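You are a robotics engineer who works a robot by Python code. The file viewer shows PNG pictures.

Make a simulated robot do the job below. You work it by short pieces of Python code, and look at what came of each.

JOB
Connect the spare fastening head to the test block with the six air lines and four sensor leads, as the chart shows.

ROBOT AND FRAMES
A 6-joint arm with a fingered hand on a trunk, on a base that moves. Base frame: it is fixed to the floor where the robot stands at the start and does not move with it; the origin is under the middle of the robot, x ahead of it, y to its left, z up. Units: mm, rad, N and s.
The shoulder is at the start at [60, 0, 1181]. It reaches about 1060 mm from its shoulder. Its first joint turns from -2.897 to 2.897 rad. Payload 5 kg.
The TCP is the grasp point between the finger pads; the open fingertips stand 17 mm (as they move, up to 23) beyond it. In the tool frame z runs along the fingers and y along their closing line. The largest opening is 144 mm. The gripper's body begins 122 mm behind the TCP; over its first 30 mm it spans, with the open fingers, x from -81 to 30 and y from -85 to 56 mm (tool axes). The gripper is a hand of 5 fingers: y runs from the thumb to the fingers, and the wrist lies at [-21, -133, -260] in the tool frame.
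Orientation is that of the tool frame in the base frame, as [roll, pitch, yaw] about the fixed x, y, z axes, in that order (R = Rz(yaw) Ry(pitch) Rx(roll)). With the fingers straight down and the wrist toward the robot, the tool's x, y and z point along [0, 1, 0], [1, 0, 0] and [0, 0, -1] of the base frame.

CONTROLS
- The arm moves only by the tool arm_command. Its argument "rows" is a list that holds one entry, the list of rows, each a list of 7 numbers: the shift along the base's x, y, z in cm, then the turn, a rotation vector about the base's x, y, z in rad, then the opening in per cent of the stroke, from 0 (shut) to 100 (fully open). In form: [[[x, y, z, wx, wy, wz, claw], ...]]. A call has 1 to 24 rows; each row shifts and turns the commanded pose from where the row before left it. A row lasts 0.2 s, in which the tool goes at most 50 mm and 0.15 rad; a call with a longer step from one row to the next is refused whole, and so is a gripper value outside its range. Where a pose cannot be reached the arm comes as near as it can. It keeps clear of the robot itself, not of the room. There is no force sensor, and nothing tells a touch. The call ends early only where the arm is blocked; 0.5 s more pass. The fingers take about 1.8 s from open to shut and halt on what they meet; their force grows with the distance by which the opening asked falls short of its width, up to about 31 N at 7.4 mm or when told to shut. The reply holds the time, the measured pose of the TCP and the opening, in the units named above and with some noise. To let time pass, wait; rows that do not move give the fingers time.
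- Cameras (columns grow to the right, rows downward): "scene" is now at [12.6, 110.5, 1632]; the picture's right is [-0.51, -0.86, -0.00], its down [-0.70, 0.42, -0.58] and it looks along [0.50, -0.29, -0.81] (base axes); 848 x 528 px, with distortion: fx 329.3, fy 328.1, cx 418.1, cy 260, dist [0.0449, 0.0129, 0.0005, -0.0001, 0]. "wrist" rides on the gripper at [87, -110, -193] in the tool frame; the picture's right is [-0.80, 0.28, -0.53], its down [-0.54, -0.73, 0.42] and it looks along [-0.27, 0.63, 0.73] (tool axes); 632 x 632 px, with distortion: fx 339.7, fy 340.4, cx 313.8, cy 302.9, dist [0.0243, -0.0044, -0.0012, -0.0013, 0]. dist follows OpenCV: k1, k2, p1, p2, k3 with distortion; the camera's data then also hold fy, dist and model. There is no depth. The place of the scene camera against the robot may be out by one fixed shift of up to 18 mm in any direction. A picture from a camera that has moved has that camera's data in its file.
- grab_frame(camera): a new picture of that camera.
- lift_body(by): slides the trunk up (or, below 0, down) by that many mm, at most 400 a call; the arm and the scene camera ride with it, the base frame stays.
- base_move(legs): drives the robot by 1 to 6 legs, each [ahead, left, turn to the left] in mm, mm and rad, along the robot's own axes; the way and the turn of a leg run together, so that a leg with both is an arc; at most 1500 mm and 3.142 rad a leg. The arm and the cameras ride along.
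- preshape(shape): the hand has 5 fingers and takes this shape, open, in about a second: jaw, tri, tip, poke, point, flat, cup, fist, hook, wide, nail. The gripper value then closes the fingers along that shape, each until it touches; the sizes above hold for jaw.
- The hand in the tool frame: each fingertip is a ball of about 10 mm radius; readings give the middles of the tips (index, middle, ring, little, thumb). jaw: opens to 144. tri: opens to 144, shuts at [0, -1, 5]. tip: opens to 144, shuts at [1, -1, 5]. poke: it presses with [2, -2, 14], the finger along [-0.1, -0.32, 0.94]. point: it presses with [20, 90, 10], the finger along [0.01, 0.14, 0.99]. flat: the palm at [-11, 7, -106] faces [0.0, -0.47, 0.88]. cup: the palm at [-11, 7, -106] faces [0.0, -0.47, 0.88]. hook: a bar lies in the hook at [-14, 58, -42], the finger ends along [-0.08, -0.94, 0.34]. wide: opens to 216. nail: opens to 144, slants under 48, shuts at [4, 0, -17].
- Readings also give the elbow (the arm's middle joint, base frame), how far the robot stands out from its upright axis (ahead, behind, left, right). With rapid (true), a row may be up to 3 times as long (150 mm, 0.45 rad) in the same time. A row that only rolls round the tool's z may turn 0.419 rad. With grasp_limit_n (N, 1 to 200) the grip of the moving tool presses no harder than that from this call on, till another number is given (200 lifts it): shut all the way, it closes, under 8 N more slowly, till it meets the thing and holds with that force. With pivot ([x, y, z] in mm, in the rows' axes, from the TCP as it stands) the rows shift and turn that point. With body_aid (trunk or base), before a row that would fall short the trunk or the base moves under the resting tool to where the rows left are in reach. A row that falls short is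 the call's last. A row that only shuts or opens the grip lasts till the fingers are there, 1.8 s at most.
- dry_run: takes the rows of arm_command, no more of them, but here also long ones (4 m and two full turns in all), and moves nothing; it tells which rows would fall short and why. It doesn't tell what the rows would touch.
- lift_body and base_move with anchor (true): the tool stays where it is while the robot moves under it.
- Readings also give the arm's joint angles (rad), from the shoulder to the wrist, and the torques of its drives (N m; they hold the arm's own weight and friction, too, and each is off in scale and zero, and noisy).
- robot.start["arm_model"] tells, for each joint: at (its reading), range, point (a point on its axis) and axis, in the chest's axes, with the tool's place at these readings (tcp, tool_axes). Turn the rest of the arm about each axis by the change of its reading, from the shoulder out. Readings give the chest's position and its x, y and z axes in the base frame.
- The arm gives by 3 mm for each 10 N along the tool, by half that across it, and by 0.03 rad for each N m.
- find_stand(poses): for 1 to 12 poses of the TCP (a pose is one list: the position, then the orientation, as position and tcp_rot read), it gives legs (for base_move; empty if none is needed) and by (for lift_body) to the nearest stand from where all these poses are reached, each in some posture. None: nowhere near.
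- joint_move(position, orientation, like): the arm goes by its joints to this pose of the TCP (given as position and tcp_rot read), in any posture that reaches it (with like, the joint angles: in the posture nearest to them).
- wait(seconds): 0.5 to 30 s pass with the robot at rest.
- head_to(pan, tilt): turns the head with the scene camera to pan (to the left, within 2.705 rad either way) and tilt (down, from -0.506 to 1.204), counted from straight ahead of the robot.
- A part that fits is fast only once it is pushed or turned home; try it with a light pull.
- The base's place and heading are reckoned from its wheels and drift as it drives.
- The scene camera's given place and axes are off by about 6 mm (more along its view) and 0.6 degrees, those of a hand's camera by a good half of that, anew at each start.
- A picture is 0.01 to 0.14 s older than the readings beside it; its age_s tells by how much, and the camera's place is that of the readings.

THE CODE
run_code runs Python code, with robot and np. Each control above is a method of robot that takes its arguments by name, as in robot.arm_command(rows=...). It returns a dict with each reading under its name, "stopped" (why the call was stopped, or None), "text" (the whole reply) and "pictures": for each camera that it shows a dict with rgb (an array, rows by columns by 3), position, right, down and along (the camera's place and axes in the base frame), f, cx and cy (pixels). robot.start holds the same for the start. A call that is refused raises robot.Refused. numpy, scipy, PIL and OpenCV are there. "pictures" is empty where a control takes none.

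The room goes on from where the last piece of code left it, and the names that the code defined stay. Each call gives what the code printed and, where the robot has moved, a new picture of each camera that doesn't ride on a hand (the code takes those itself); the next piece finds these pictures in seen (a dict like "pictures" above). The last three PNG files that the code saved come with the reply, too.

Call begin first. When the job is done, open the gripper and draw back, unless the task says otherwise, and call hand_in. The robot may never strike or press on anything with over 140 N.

Request:
begin()

```text
The code runs in /workdir/runs/start0.
time_s: 0.0
position: [-111.7, -435.7, 1124.3]
tcp_rot: [3.141, 0.001, 1.572]
width: 143.7
shape: jaw
fingertips: [[9.2, 80.6, 5.7], [-16.2, 82.4, 5.5], [-39.1, 83.2, 0.1], [-60.4, 80.2, -25.1], [0.1, -83.4, 3.5]]
joint angles: [2.161, 0.33, 0.0, 1.625, -1.995, -1.927, 1.503]
joint torques: [-2.86, -20.4, -0.63, -16.95, 1.45, -0.45, 0.5]
elbow: [-21.5, -123.5, 1504.3]
trunk travel left (down, up): [-590.0, 0.0]
robot x, y, heading: [1.4, -1.7, 0.002]
stands out: [319.0, 319.0, 319.0, 523.0]
chest position: [-0.8, -0.6, 1181.7]
chest axes: [[1.0, 0.0, 0.0011], [0.0, 1.0, 0.0009], [-0.0011, -0.0009, 1.0]]
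head pan, tilt: [-0.534, 0.953]
at 0 s; pictures: scene
```

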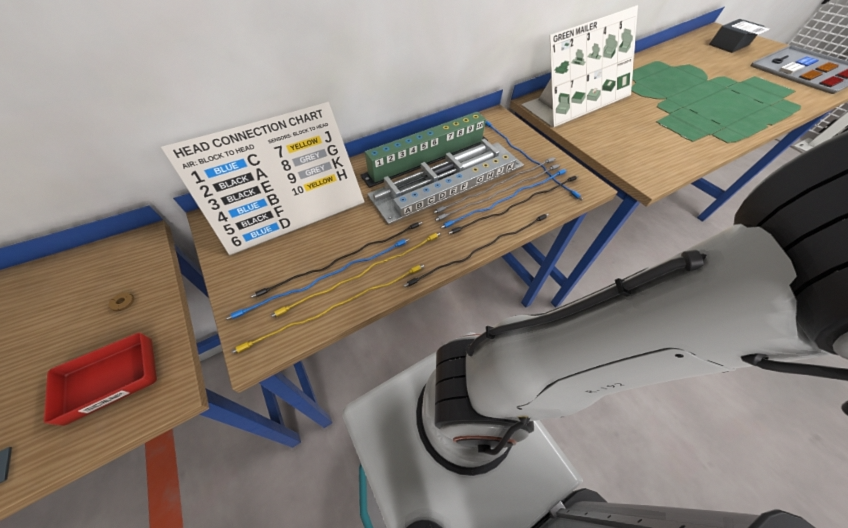

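```python
import cv2, time
from PIL import Image
print(robot.start.keys())
for k,v in robot.start.items():
    if k!='pictures': print(k, v)
p=robot.start['pictures']['scene']
print({k:v for k,v in p.items() if k!='rgb'})
im=p['rgb']
Image.fromarray(cv2.resize(im[80:380,150:620],None,fx=3,fy=3,interpolation=cv2.INTER_CUBIC)).save('a.png')
```

```text
dict_keys(['stopped', 'text', 'time_s', 'position', 'tcp_rot', 'width', 'shape', 'fingertips', 'joint angles', 'joint torques', 'elbow', 'trunk travel left (down, up)', 'robot x, y, heading', 'stands out', 'chest position', 'chest axes', 'head pan, tilt', 'pictures', 'arm_model'])
stopped None
text time_s: 0.0
position: [-111.7, -435.7, 1124.3]
tcp_rot: [3.141, 0.001, 1.572]
width: 143.7
shape: jaw
fingertips: [[9.2, 80.6, 5.7], [-16.2, 82.4, 5.5], [-39.1, 83.2, 0.1], [-60.4, 80.2, -25.1], [0.1, -83.4, 3.5]]
joint angles: [2.161, 0.33, 0.0, 1.625, -1.995, -1.927, 1.503]
joint torques: [-2.86, -20.4, -0.63, -16.95, 1.45, -0.45, 0.5]
elbow: [-21.5, -123.5, 1504.3]
trunk travel left (down, up): [-590.0, 0.0]
robot x, y, heading: [1.4, -1.7, 0.002]
stands out: [319.0, 319.0, 319.0, 523.0]
chest position: [-0.8, -0.6, 1181.7]
chest axes: [[1.0, 0.0, 0.0011], [0.0, 1.0, 0.0009], [-0.0011, -0.0009, 1.0]]
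head pan, tilt: [-0.534, 0.953]
time_s 0.0
position [-111.7, -435.7, 1124.3]
tcp_rot [3.141, 0.001, 1.572]
width 143.7
shape jaw
fingertips [[9.2, 80.6, 5.7], [-16.2, 82.4, 5.5], [-39.1, 83.2, 0.1], [-60.4, 80.2, -25.1], [0.1, -83.4, 3.5]]
joint angles [2.161, 0.33, 0.0, 1.625, -1.995, -1.927, 1.503]
joint torques [-2.86, -20.4, -0.63, -16.95, 1.45, -0.45, 0.5]
elbow [-21.5, -123.5, 1504.3]
trunk travel left (down, up) [-590.0, 0.0]
robot x, y, heading [1.4, -1.7, 0.002]
stands out [319.0, 319.0, 319.0, 523.0]
chest position [-0.8, -0.6, 1181.7]
chest axes [[1.0, 0.0, 0.0011], [0.0, 1.0, 0.0009], [-0.0011, -0.0009, 1.0]]
head pan, tilt [-0.534, 0.953]
arm_model {'at': [2.16054, 0.33039, 0.0, 1.62438, -1.99439, -1.92649, 1.50308], 'range': [[-2.86234, 2.86234], [-1.46608, 2.05949], [0.0, 0.0], [0.03491, 2.56563], [-2.86234, 2.86234], [-2.86234, 2.86234], [-3.00197, 3.00197]], 'point': [[61.1, 0.9, -171.5], [61.3, 1.0, 0.2], [42.3, -27.5, 100.6], [-22.7, -124.8, 322.3], [-98.6, -238.2, 309.6], [-242.6, -453.3, 205.4], [-200.5, -453.3, 149.4]], 'axis': [[-0.0011, -0.0009, -1.0], [0.8311, -0.5561, -0.0004], [0.0, 0.0, 0.0], [0.8311, -0.5561, -0.0004], [-0.516, -0.7709, -0.3735], [-0.3903, 0.0576, -0.9189], [0.6007, -0.0006, -0.7995]], 'slides': [False, False, False, False, False, False, False], 'tcp': [-109.6, -432.2, -55.0], 'tool_axes': [[-0.0003, 1.0, -0.001], [1.0, 0.0003, -0.0014], [-0.0014, -0.001, -1.0]]}
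{'position': array([  12.6,  110.5, 1632. ]), 'right': array([-0.509 , -0.8607, -0.0013]), 'down': array([-0.7006,  0.4152, -0.5803]), 'along': array([ 0.5001, -0.2945, -0.8144]), 'f': 329.3, 'cx': 418.1, 'cy': 260.0, 'fy': 328.1, 'dist': array([ 0.0449,  0.0129,  0.0005, -0.0001,  0.    ]), 'model': 'radial', 'age_s': 0.047}
at 0 s; pictures: a.png
```

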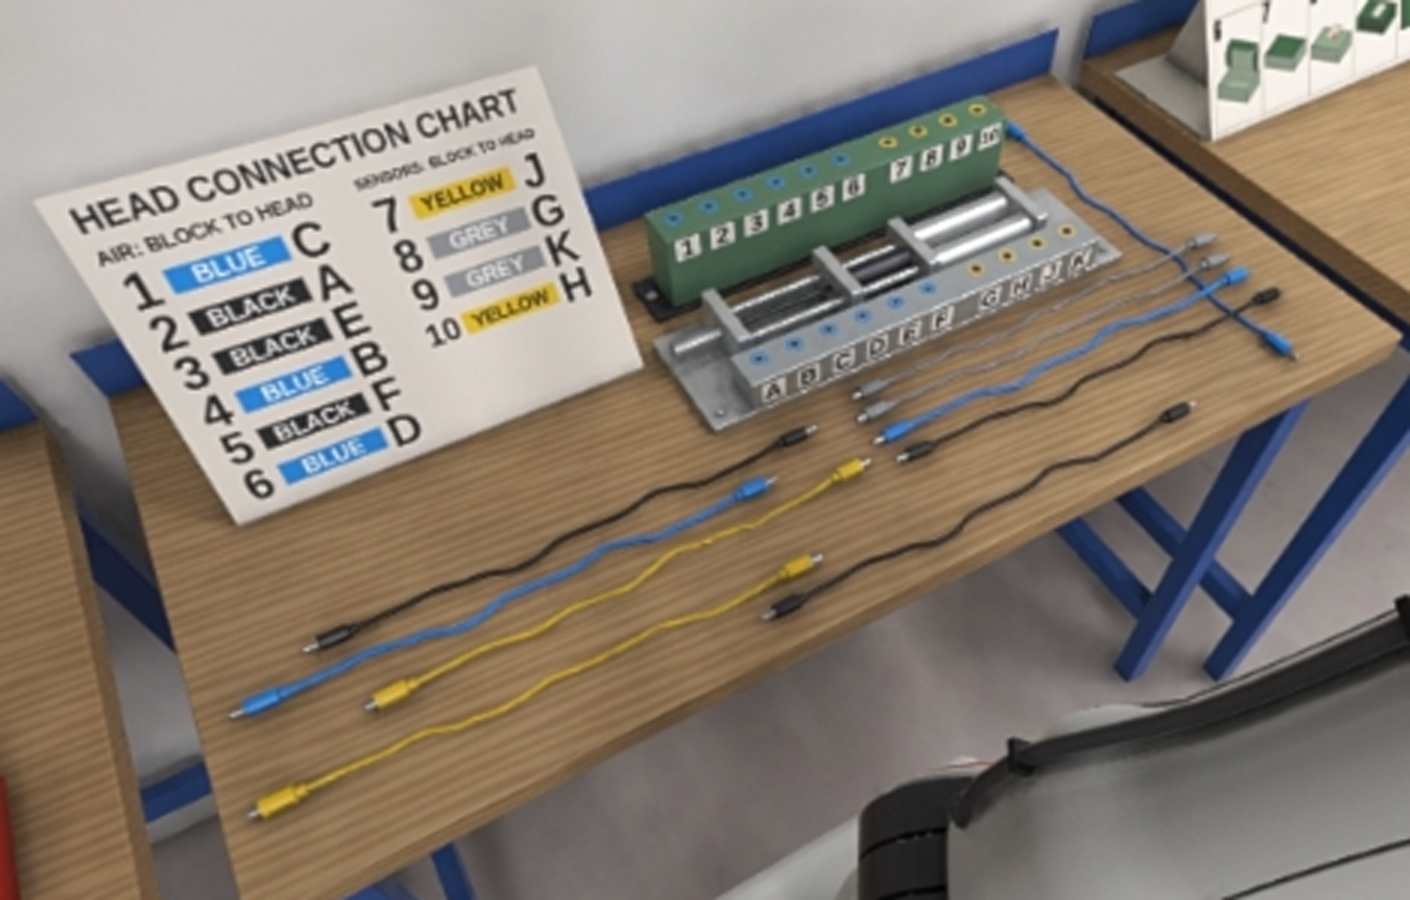

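```python
from scipy.spatial.transform import Rotation as Rot
np.set_printoptions(precision=3,suppress=True,linewidth=150)
def Kmat(p): return np.array([[p['f'],0,p['cx']],[0,p.get('fy',p['f']),p['cy']],[0,0,1.]])
def Rc(p):
    R=np.array([p['right'],p['down'],p['along']]).T
    u,s,vt=np.linalg.svd(R); return u@vt
def ray(p,uv):
    uv=np.array(uv,float).reshape(-1,1,2)
    n=cv2.undistortPointsIter(uv,Kmat(p),np.array(p['dist'],float),None,None,(3,50,1e-9)).reshape(-1,2) if hasattr(cv2,'undistortPointsIter') else cv2.undistortPoints(uv,Kmat(p),np.array(p['dist'],float)).reshape(-1,2)
    d=np.c_[n,np.ones(len(n))]@Rc(p).T
    d/=np.linalg.norm(d,axis=1)[:,None]
    return d if len(d)>1 else d[0]
def onz(p,uv,z):
    d=np.atleast_2d(ray(p,uv)); o=np.array(p['position'])
    r=o+d*((z-o[2])/d[:,2])[:,None]
    return r if len(r)>1 else r[0]
def proj(p,X):
    X=np.array(X,float).reshape(-1,3)
    c=(X-np.array(p['position']))@Rc(p)
    uv,_=cv2.projectPoints(c,np.zeros(3),np.zeros(3),Kmat(p),np.array(p['dist'],float))
    uv=uv.reshape(-1,2)
    return uv if len(uv)>1 else uv[0]
def tri(obs):
    A=np.zeros((3,3));b=np.zeros(3)
    for p,uv in obs:
        d=ray(p,uv);M=np.eye(3)-np.outer(d,d);A+=M;b+=M@np.array(p['position'])
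    X=np.linalg.solve(A,b)
    return X,[np.round(proj(p,X)-np.array(uv),1) for p,uv in obs]
def save(im,name,crop=None,s=1):
    if isinstance(im,dict): im=im['rgb']
    if crop is not None:
        x0,y0,x1,y1=[int(c) for c in crop]; im=im[max(y0,0):y1,max(x0,0):x1]
    if s!=1: im=cv2.resize(im,None,fx=s,fy=s,interpolation=cv2.INTER_CUBIC)
    Image.fromarray(np.ascontiguousarray(im)).save(name)
p0=robot.start['pictures']['scene']
for z in (750,850,900):
    print(z);print(onz(p0,[(233,390),(617,193),(500,105),(186,212),(373,152),(476,116),(403,199),(505,157)],z))
r=robot.grab_frame(camera='wrist'); print(r['text']); w=r['pictures']['wrist']; print({k:v for k,v in w.items() if k!='rgb'}); save(w,'w.png')
```

```text
750
[[  444.612   398.411   750.   ]
 [  440.344 -1010.179   750.   ]
 [ 1150.657 -1023.73    750.   ]
 [ 1159.694   397.677   750.   ]
 [ 1141.268  -332.057   750.   ]
 [ 1135.474  -869.443   750.   ]
 [  828.266  -304.129   750.   ]
 [  826.755  -793.128   750.   ]]
850
[[ 395.631  365.768  850.   ]
 [ 391.847 -883.118  850.   ]
 [1021.626 -895.132  850.   ]
 [1029.638  365.117  850.   ]
 [1013.301 -281.881  850.   ]
 [1008.164 -758.338  850.   ]
 [ 735.787 -257.119  850.   ]
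 [ 734.448 -690.675  850.   ]]
900
[[ 371.141  349.446  900.   ]
 [ 367.598 -819.587  900.   ]
 [ 957.11  -830.834  900.   ]
 [ 964.61   348.837  900.   ]
 [ 949.318 -256.793  900.   ]
 [ 944.509 -702.786  900.   ]
 [ 689.547 -233.614  900.   ]
 [ 688.294 -639.449  900.   ]]
taken
{'position': array([-222.1, -346.9, 1318.4]), 'right': array([ 0.285, -0.796,  0.534]), 'down': array([-0.724, -0.544, -0.424]), 'along': array([ 0.628, -0.266, -0.732]), 'f': 339.7, 'cx': 313.8, 'cy': 302.9, 'fy': 340.4, 'dist': array([ 0.024, -0.004, -0.001, -0.001,  0.   ]), 'model': 'radial', 'age_s': 0.036}
at 0 s; pictures: w.png
```

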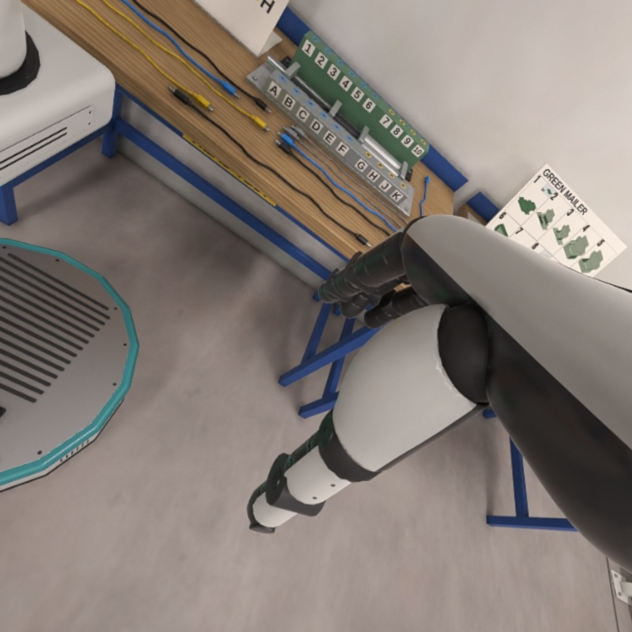

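```python
save(w,'w.png',(150,10,450,260),4)
save(p0,'a.png',(340,100,600,260),5)
w0=w
```

```text
at 0 s; pictures: w.png, a.png
```

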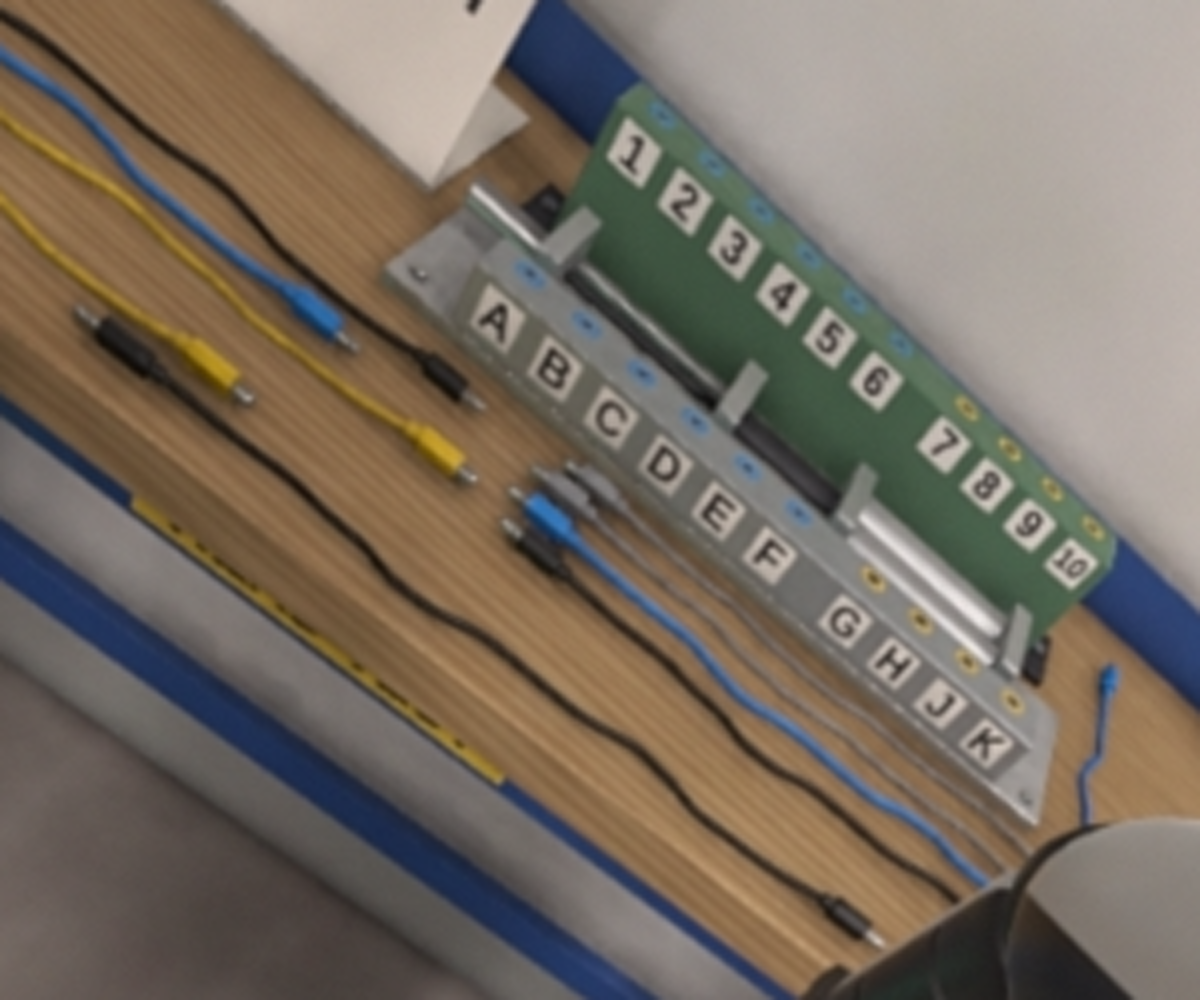

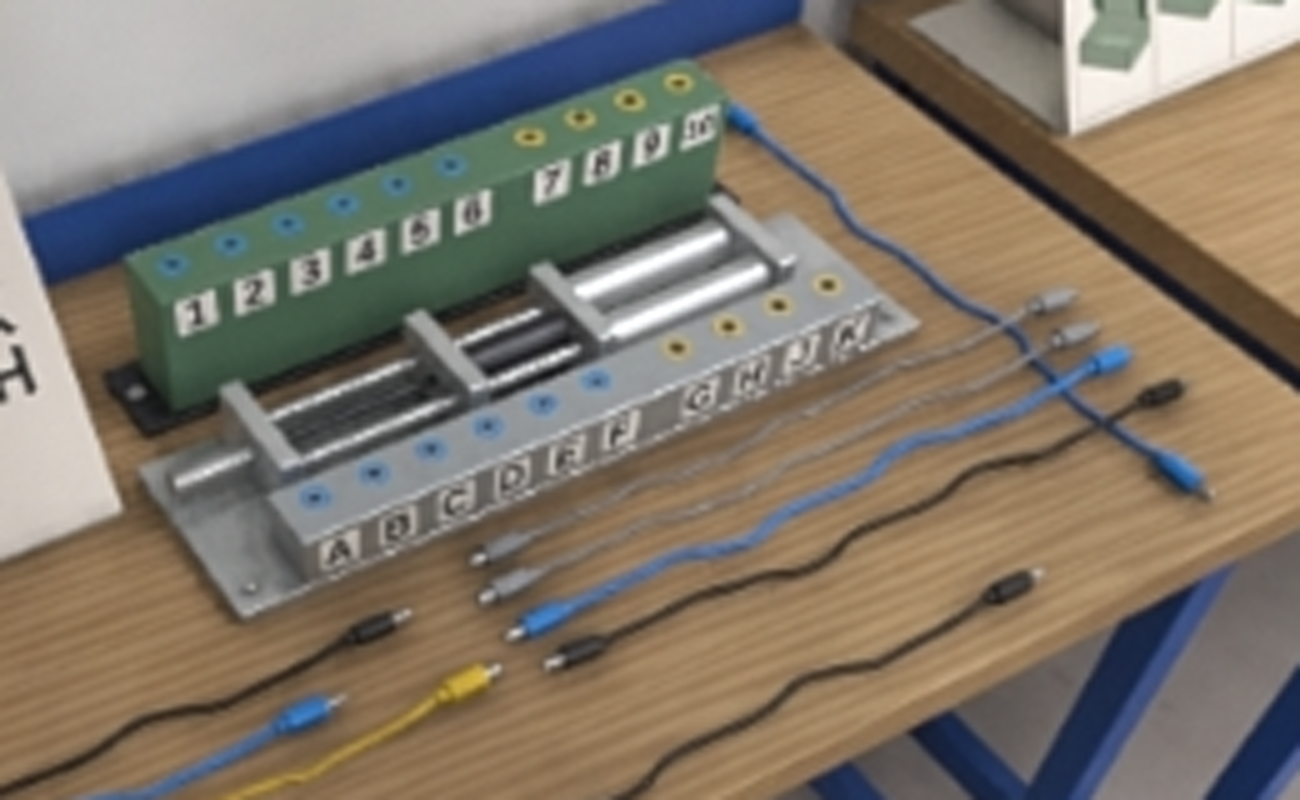

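```python
def cw(u,v): return (150+(u+.5)/4-.5,10+(v+.5)/4-.5)
def cs(u,v): return (340+(u+.5)/5-.5,100+(v+.5)/5-.5)
for n,a,b in [('1',(662,115),(172,264)),('6',(899,341),(450,164)),('7',(966,407),(529,136)),('10',(1092,528),(678,83)),('A',(530,272),(315,497)),('F',(799,511),(596,381)),('G',(873,578),(677,347)),('K',(1013,700),(828,285)),('blk',(447,378),(372,627)),('blu',(318,315),(305,713)),('yel',(440,450),(467,683)),('blk2',(846,916),(1010,586))]:
    print(n,tri([(w0,cw(*a)),(p0,cs(*b))]))
```

```text
1 (array([ 859.682, -219.756,  957.109]), [array([ 3.8, -1.3]), array([-1.1,  3.2])])
6 (array([ 857.931, -428.731,  959.249]), [array([ 3.9, -1.3]), array([-1.3,  3.2])])
7 (array([ 859.75 , -493.989,  957.709]), [array([ 3.8, -1.2]), array([-1.4,  3.1])])
10 (array([ 861.968, -622.508,  955.98 ]), [array([ 3.6, -1. ]), array([-1.4,  2.8])])
A (array([ 671.576, -218.843,  908.743]), [array([ 4.1, -1.2]), array([-1.1,  3.2])])
F (array([ 673.853, -429.39 ,  907.597]), [array([ 3.6, -1.1]), array([-1.2,  2.8])])
G (array([ 674.127, -494.086,  907.259]), [array([ 3.8, -1.1]), array([-1.4,  2.9])])
K (array([ 674.451, -620.974,  907.251]), [array([ 3.5, -0.9]), array([-1.4,  2.6])])
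blk (array([ 596.545, -215.519,  863.58 ]), [array([ 4.1, -1.1]), array([-1. ,  3.1])])
blu (array([ 557.532, -147.326,  864.101]), [array([ 4.4, -1.1]), array([-0.9,  3.2])])
yel (array([ 526.607, -240.57 ,  866.936]), [array([ 4.2, -1.1]), array([-1. ,  3.2])])
blk2 (array([ 423.266, -572.089,  864.457]), [array([ 4.2, -1. ]), array([-1.5,  3. ])])
at 0 s; pictures: none, as the robot has not moved
```

```python
AM=robot.start['arm_model']
JI=[0,1,3,4,5,6]
q0=np.array(AM['at']);PT=np.array(AM['point']);AX=np.array(AM['axis']);RG=np.array(AM['range'])
T0=np.eye(4);_R=np.array(AM['tool_axes']).T;u,s,vt=np.linalg.svd(_R);T0[:3,:3]=u@vt;T0[:3,3]=AM['tcp']
def rotm(a,t):
    a=a/np.linalg.norm(a);K=np.array([[0,-a[2],a[1]],[a[2],0,-a[0]],[-a[1],a[0],0]])
    return np.eye(3)+np.sin(t)*K+(1-np.cos(t))*K@K
def fk(q,full=False):
    T=np.eye(4);pts=[];axs=[]
    for i in JI:
        pts.append(T[:3,:3]@PT[i]+T[:3,3]);axs.append(T[:3,:3]@AX[i])
        R=rotm(AX[i],q[i]-q0[i]);M=np.eye(4);M[:3,:3]=R;M[:3,3]=PT[i]-R@PT[i];T=T@M
    T=T@T0
    return (T,np.array(pts),np.array(axs)) if full else T
S={}
def upd(r):
    S['r']=r
    if 'position' in r:
        S['p']=np.array(r['position']);S['R']=Rot.from_euler('xyz',r['tcp_rot']).as_matrix();S['q']=np.array(r['joint angles']);S['w']=r['width']
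        C=np.eye(4);C[:3,:3]=np.array(r['chest axes']).T;C[:3,3]=r['chest position'];S['C']=C
    if r.get('stopped'): print('STOPPED:',r['stopped'])
    return r
upd(robot.start)
def grab(c='wrist'):
    return robot.grab_frame(camera=c)['pictures'][c]
ims=[]
for sh in ['tip','tri','nail']:
    r=upd(robot.preshape(shape=sh)); print(sh,r['fingertips'],r['width'])
    ims.append(grab()['rgb'])
    r=upd(robot.arm_command(rows=[[[0,0,0,0,0,0,12]]])); print(sh,r['fingertips'],r['width'])
    ims.append(grab()['rgb'])
print(r['text'], r['pictures'].keys())
save(np.vstack([np.hstack(ims[0::2]),np.hstack(ims[1::2])]),'w.png')
```

```text
tip [[-0.4, 75.0, 5.8], [-13.3, -5.6, -60.6], [-36.2, -10.5, -76.1], [-52.9, -13.5, -80.8], [0.1, -83.4, 3.5]] 140.3
tip [[0.8, 18.7, 5.7], [-12.1, -5.4, -65.9], [-36.2, -10.3, -79.0], [-51.6, -11.7, -86.2], [0.4, -20.4, 4.1]] 17.9
tri [[12.2, 82.5, 4.4], [-12.6, 73.8, 7.7], [-36.2, -10.3, -79.0], [-51.6, -11.7, -86.2], [-0.3, -82.4, 3.6]] 133.6
tri [[12.1, 17.2, 5.8], [-11.4, 17.0, 4.0], [-34.8, -10.4, -78.7], [-52.2, -11.3, -88.3], [-0.2, -16.4, 2.9]] 17.1
nail [[1.0, 81.0, 3.7], [-12.2, -5.1, -65.8], [-35.1, -9.9, -78.1], [-52.2, -11.3, -88.3], [0.6, -83.1, 3.2]] 139.9
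nail [[4.1, 18.9, -15.9], [-12.9, -5.3, -67.5], [-35.7, -10.4, -79.0], [-52.3, -11.8, -87.6], [3.1, -20.7, -17.4]] 16.5
time_s: 11.8
position: [-110.9, -433.6, 1125.5]
tcp_rot: [3.139, 0.0, 1.572]
width: 16.5
shape: nail
fingertips: [[4.1, 18.9, -15.9], [-12.9, -5.3, -67.5], [-35.7, -10.4, -79.0], [-52.3, -11.8, -87.6], [3.1, -20.7, -17.4]]
joint angles: [2.161, 0.326, 0.0, 1.628, -1.993, -1.929, 1.504]
joint torques: [-3.01, -20.14, -0.99, -17.28, 1.33, -0.36, 0.49]
elbow: [-23.8, -125.9, 1505.2]
joints allow a turn about the tool's z of: [1.745, -2.094]
trunk travel left (down, up): [-590.0, 0.0]
robot x, y, heading: [1.4, -1.7, 0.002]
stands out: [319.0, 319.0, 319.0, 522.0]
chest position: [-0.8, -0.6, 1181.7]
chest axes: [[1.0, 0.0, 0.0011], [0.0, 1.0, 0.0009], [-0.0011, -0.0009, 1.0]]
head pan, tilt: [-0.534, 0.953] dict_keys([])
at 12 s; pictures: scene, w.png
```

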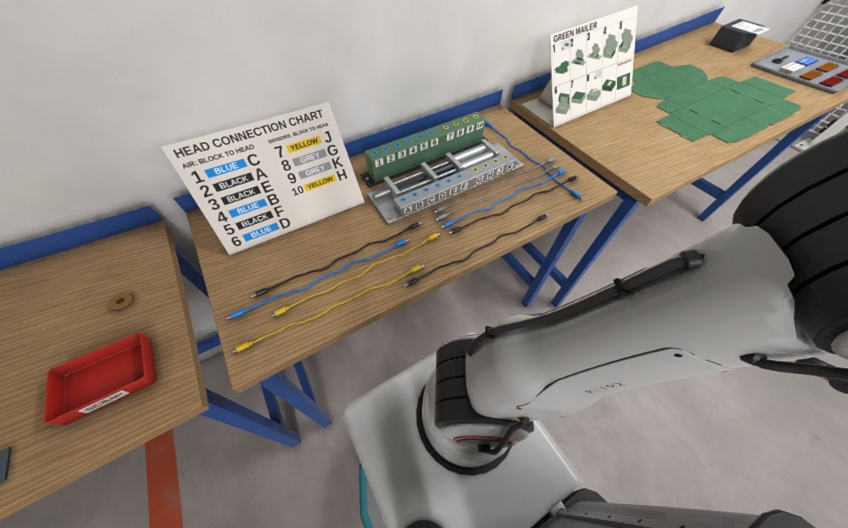

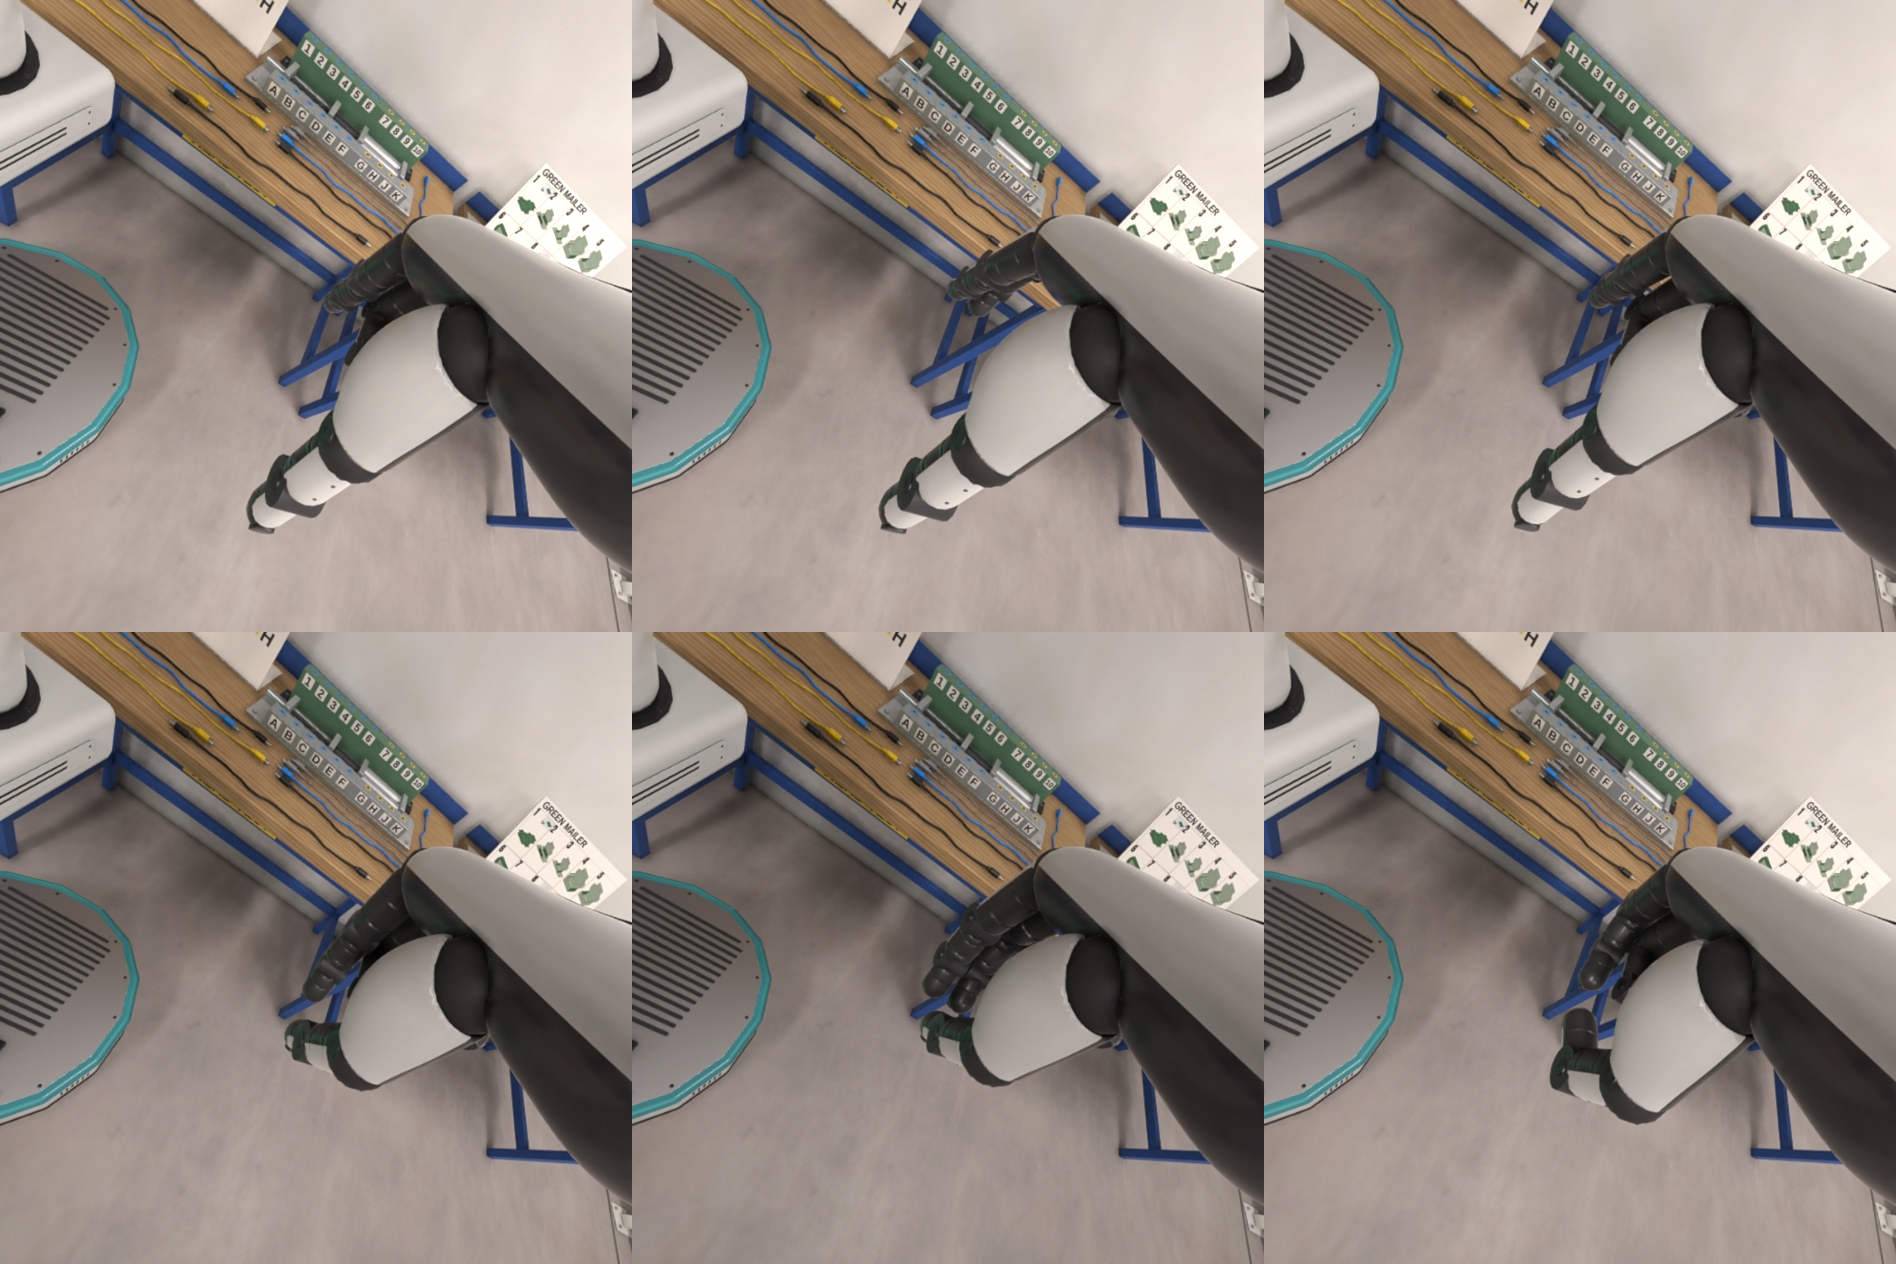

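```python
def rv(R): return Rot.from_matrix(R).as_rotvec()
def RV(v): return Rot.from_rotvec(v).as_matrix()
def ik(p,R,qs,C=None,it=60):
    C=S['C'] if C is None else C
    pl=C[:3,:3].T@(np.array(p)-C[:3,3]);Rl=C[:3,:3].T@R
    q=np.array(qs,float).copy()
    for k in range(it):
        T,pts,axs=fk(q,True)
        e=np.r_[pl-T[:3,3],300*rv(Rl@T[:3,:3].T)]
        if np.linalg.norm(e)<0.05: break
        J=np.vstack([np.cross(axs,T[:3,3]-pts).T,300*axs.T])
        dq=np.linalg.solve(J.T@J+np.eye(6)*25,J.T@e)
        m=np.abs(dq).max()
        if m>0.4: dq*=0.4/m
        q[JI]+=dq
    J=np.vstack([np.cross(axs,T[:3,3]-pts).T,300*axs.T])
    return q,np.linalg.norm(e),np.linalg.svd(J)[1][-1]
def margin(q): return np.min(np.minimum(q-RG[:,0],RG[:,1]-q)[JI])
def wrap(q): return (q+np.pi)%(2*np.pi)-np.pi
def ik_all(p,R,C=None,n=30,seed=0):
    rng=np.random.default_rng(seed);out=[]
    for k in range(n):
        q,e,s=ik(p,R,rng.uniform(RG[:,0],RG[:,1]),C)
        q=wrap(q)
        if e<0.5 and margin(q)>0 and not any(np.abs(q-o[0]).max()<0.05 for o in out): out.append((q,s))
    return out
def path_check(poses,q=None,start=None,C=None,verbose=False):
    q=S['q'].copy() if q is None else q.copy()
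    p,R=(S['p'],S['R']) if start is None else start
    mm=9;ms=1e9;me=0;mj=0
    for p1,R1 in poses:
        w=rv(R1@R.T);n=int(max(np.linalg.norm(p1-p)/30,np.linalg.norm(w)/0.1,1))+1
        for t in np.linspace(0,1,n+1)[1:]:
            qn,e,s=ik(p+(p1-p)*t,RV(w*t)@R,q,C,it=25);mj=max(mj,np.abs(qn-q).max());q=qn
            mm=min(mm,margin(q));ms=min(ms,s);me=max(me,e)
        p,R=p1,R1
        if verbose: print(q,round(margin(q),2),round(s,1),round(e,1))
    return dict(q=q,margin=round(mm,2),smin=round(ms,1),err=round(me,1),jump=round(mj,2))
S['pc']=S['p'].copy();S['Rc']=S['R'].copy();S['g']=12
def go(p=None,R=None,g=None,v=40,wv=0.12,ease=True,**kw):
    p=S['pc'].copy() if p is None else np.array(p,float);R=S['Rc'].copy() if R is None else R
    g=S['g'] if g is None else g
    d=p-S['pc'];w=rv(R@S['Rc'].T)
    L=max(np.linalg.norm(d)/v,np.linalg.norm(w)/wv)
    n=max(int(np.ceil(L)),1)
    if ease and n>=3: wt=np.r_[0.35,0.7,np.ones(n-2),0.65,0.3]
    else: wt=np.ones(n)
    wt=wt/wt.sum()
    rows=[[*(d*a/10),*(w*a),g] for a in wt]
    rows=[[float(x) for x in r] for r in rows]
    for i in range(0,len(rows),24):
        r=upd(robot.arm_command(rows=[rows[i:i+24]],**kw))
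        if r['stopped']:
            print(r['text'][:600]);S['pc']=S['p'].copy();S['Rc']=S['R'].copy();S['g']=g;return r
    S['pc']=p;S['Rc']=R;S['g']=g
    return r
def st(): print('p',S['p'],'err',S['p']-S['pc'],'rerr',rv(S['R']@S['Rc'].T),'w',S['w'],'q',S['q'],'t',S['r']['time_s'])
Rd=np.array([[0,1,0],[1,0,0],[0,0,-1.]]).T
T=S['C']@fk(S['q']);print(T[:3,3],S['p'])
print(path_check([(np.array([150,-520,1125.]),Rd),(np.array([520,-400,1100.]),Rd)],verbose=True))
```

```text
[-109.619 -431.386 1127.266] [-110.9 -433.6 1125.5]
[ 1.652  0.322  0.     1.639 -2.012 -1.559  1.727] 0.85 111.1 0.0
[ 0.913  0.317  0.     1.71  -2.179 -0.957  2.064] 0.68 99.7 0.0
{'q': array([ 0.913,  0.317,  0.   ,  1.71 , -2.179, -0.957,  2.064]), 'margin': np.float64(0.68), 'smin': np.float64(99.7), 'err': np.float64(0.0), 'jump': np.float64(0.06)}
at 12 s; pictures: none, as the robot has not moved
```

```python
upd(robot.preshape(shape='tip'));S['g']=25
go([150,-520,1125],Rd);go([560,-420,1100],Rd);st()
w1=grab();save(w1,'w.png',s=2)
```

```text
p [ 559.6 -421.9 1097.8] err [-0.4 -1.9 -2.2] rerr [ 0.    -0.001  0.001] w 34.3 q [ 0.88   0.424  0.     1.56  -2.204 -0.972  2.136] t 19.6
at 20 s; pictures: scene, w.png
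```

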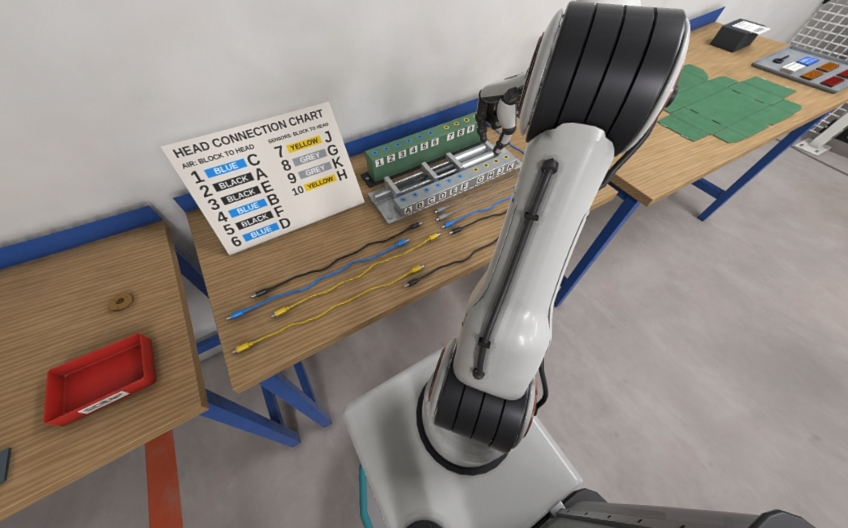

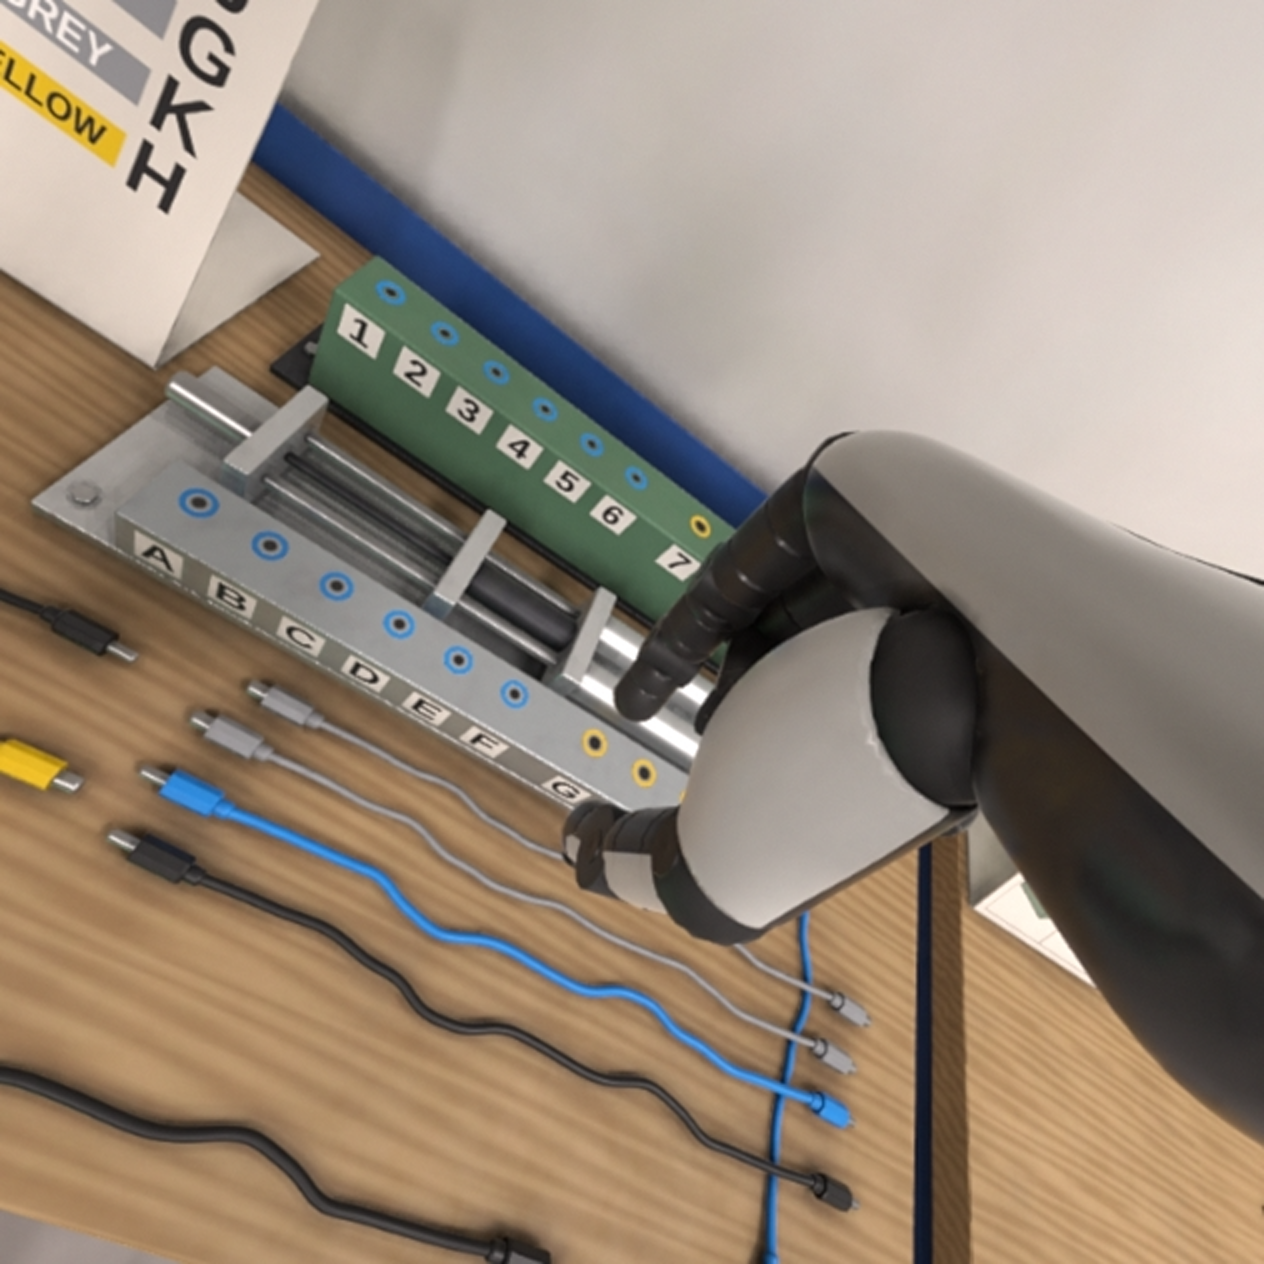

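```python
go([560,-300,930],Rd);st()
w2=grab();save(w2,'w.png',s=2);save(w2,'a.png',(100,120,360,380),5)
```

```text
p [ 560.6 -297.9  928. ] err [ 0.6  2.1 -2. ] rerr [0.001 0.004 0.   ] w 34.3 q [ 0.714  0.464  0.     1.981 -1.841 -0.511  1.532] t 21.7
at 22 s; pictures: scene, w.png, a.png
```

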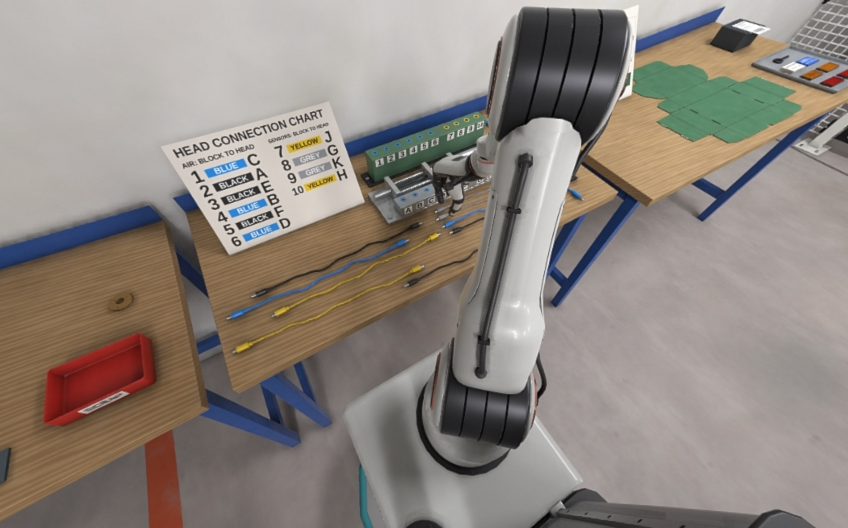

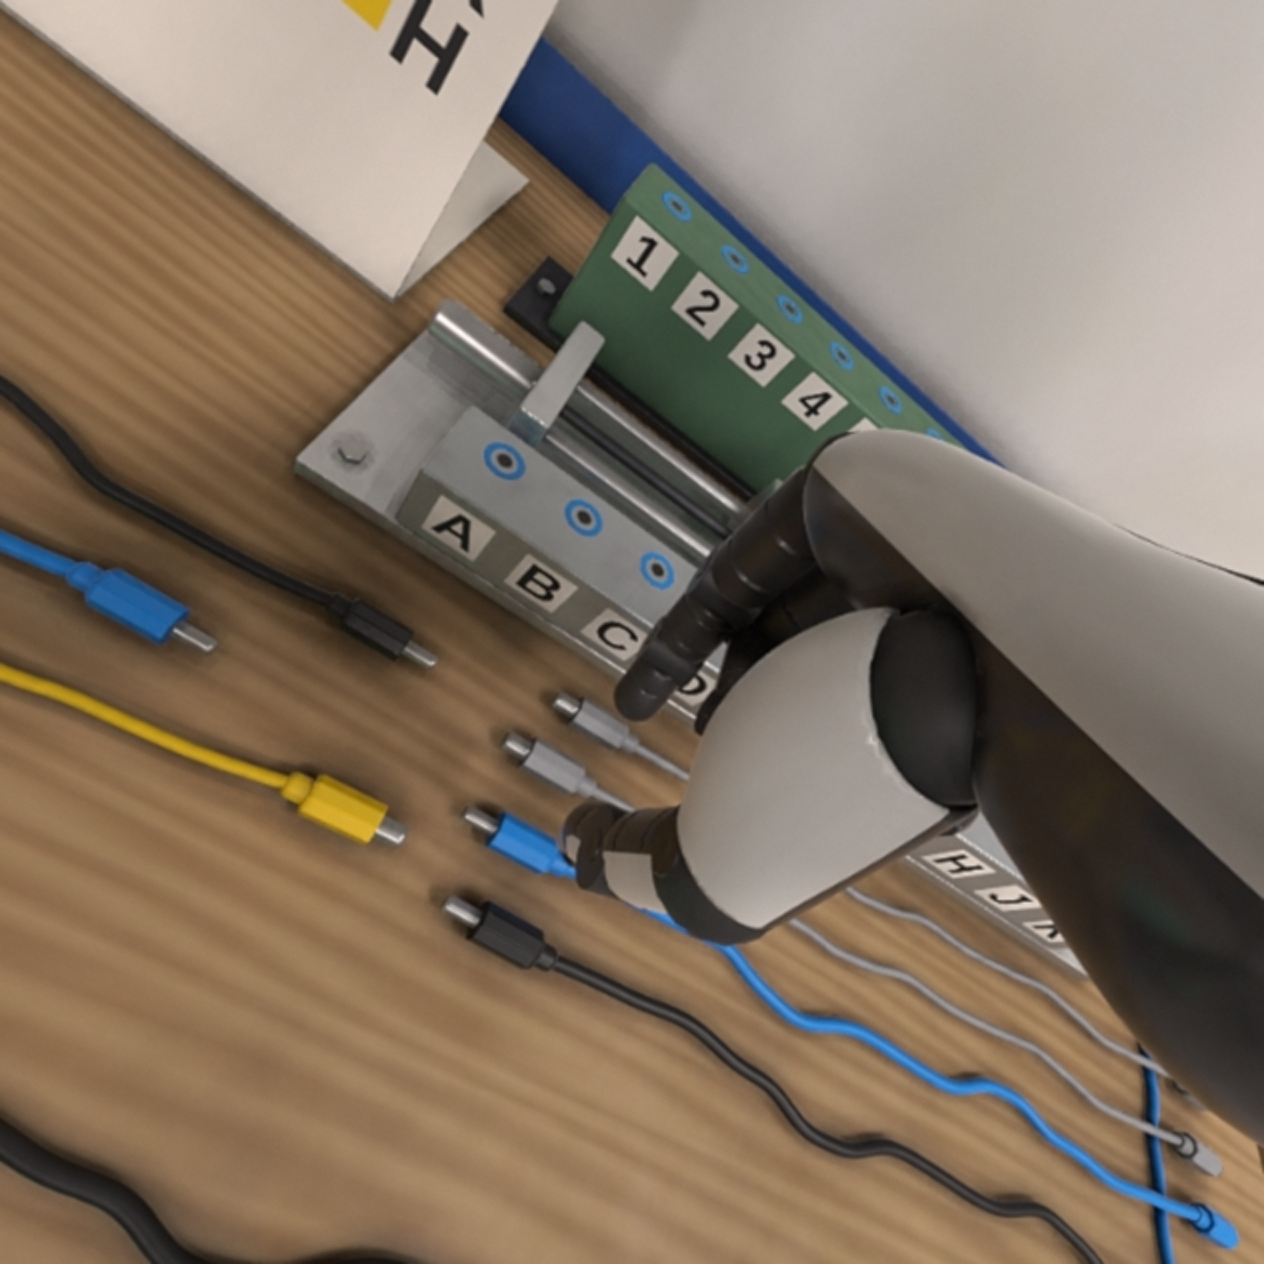

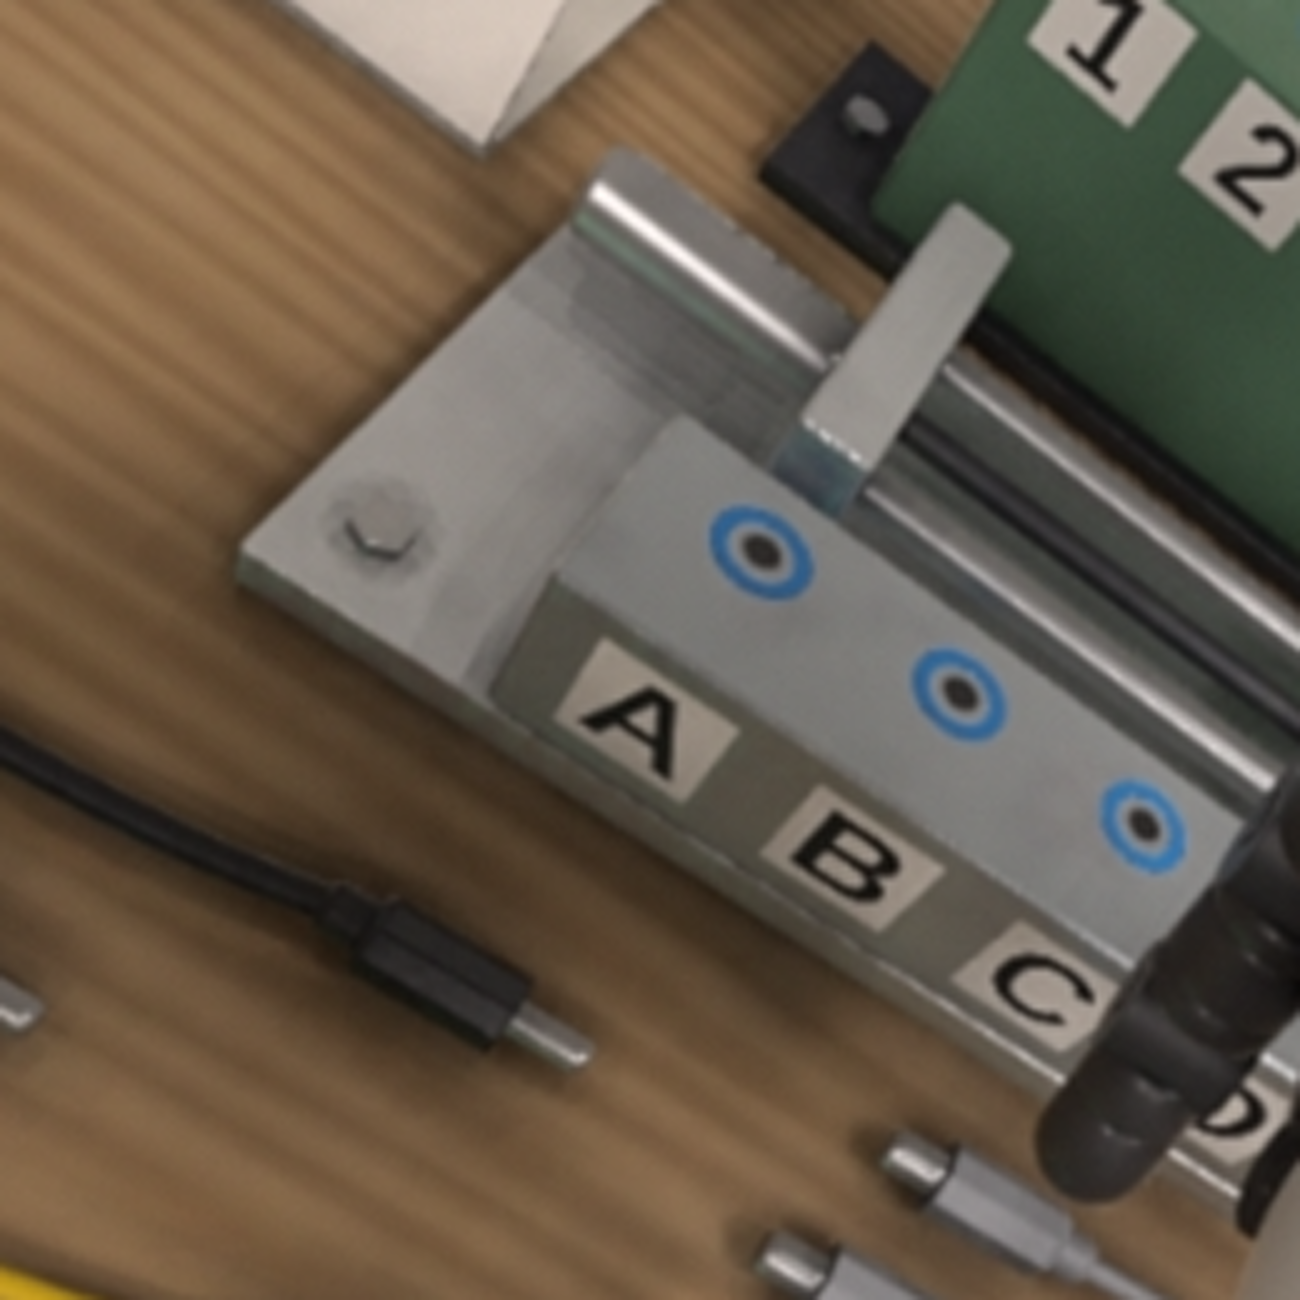

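```python
save(w2,'a.png',(130,330,330,500),7)
save(w2,'b.png',(20,260,230,360),7)
```

```text
at 22 s; pictures: a.png, b.png
```

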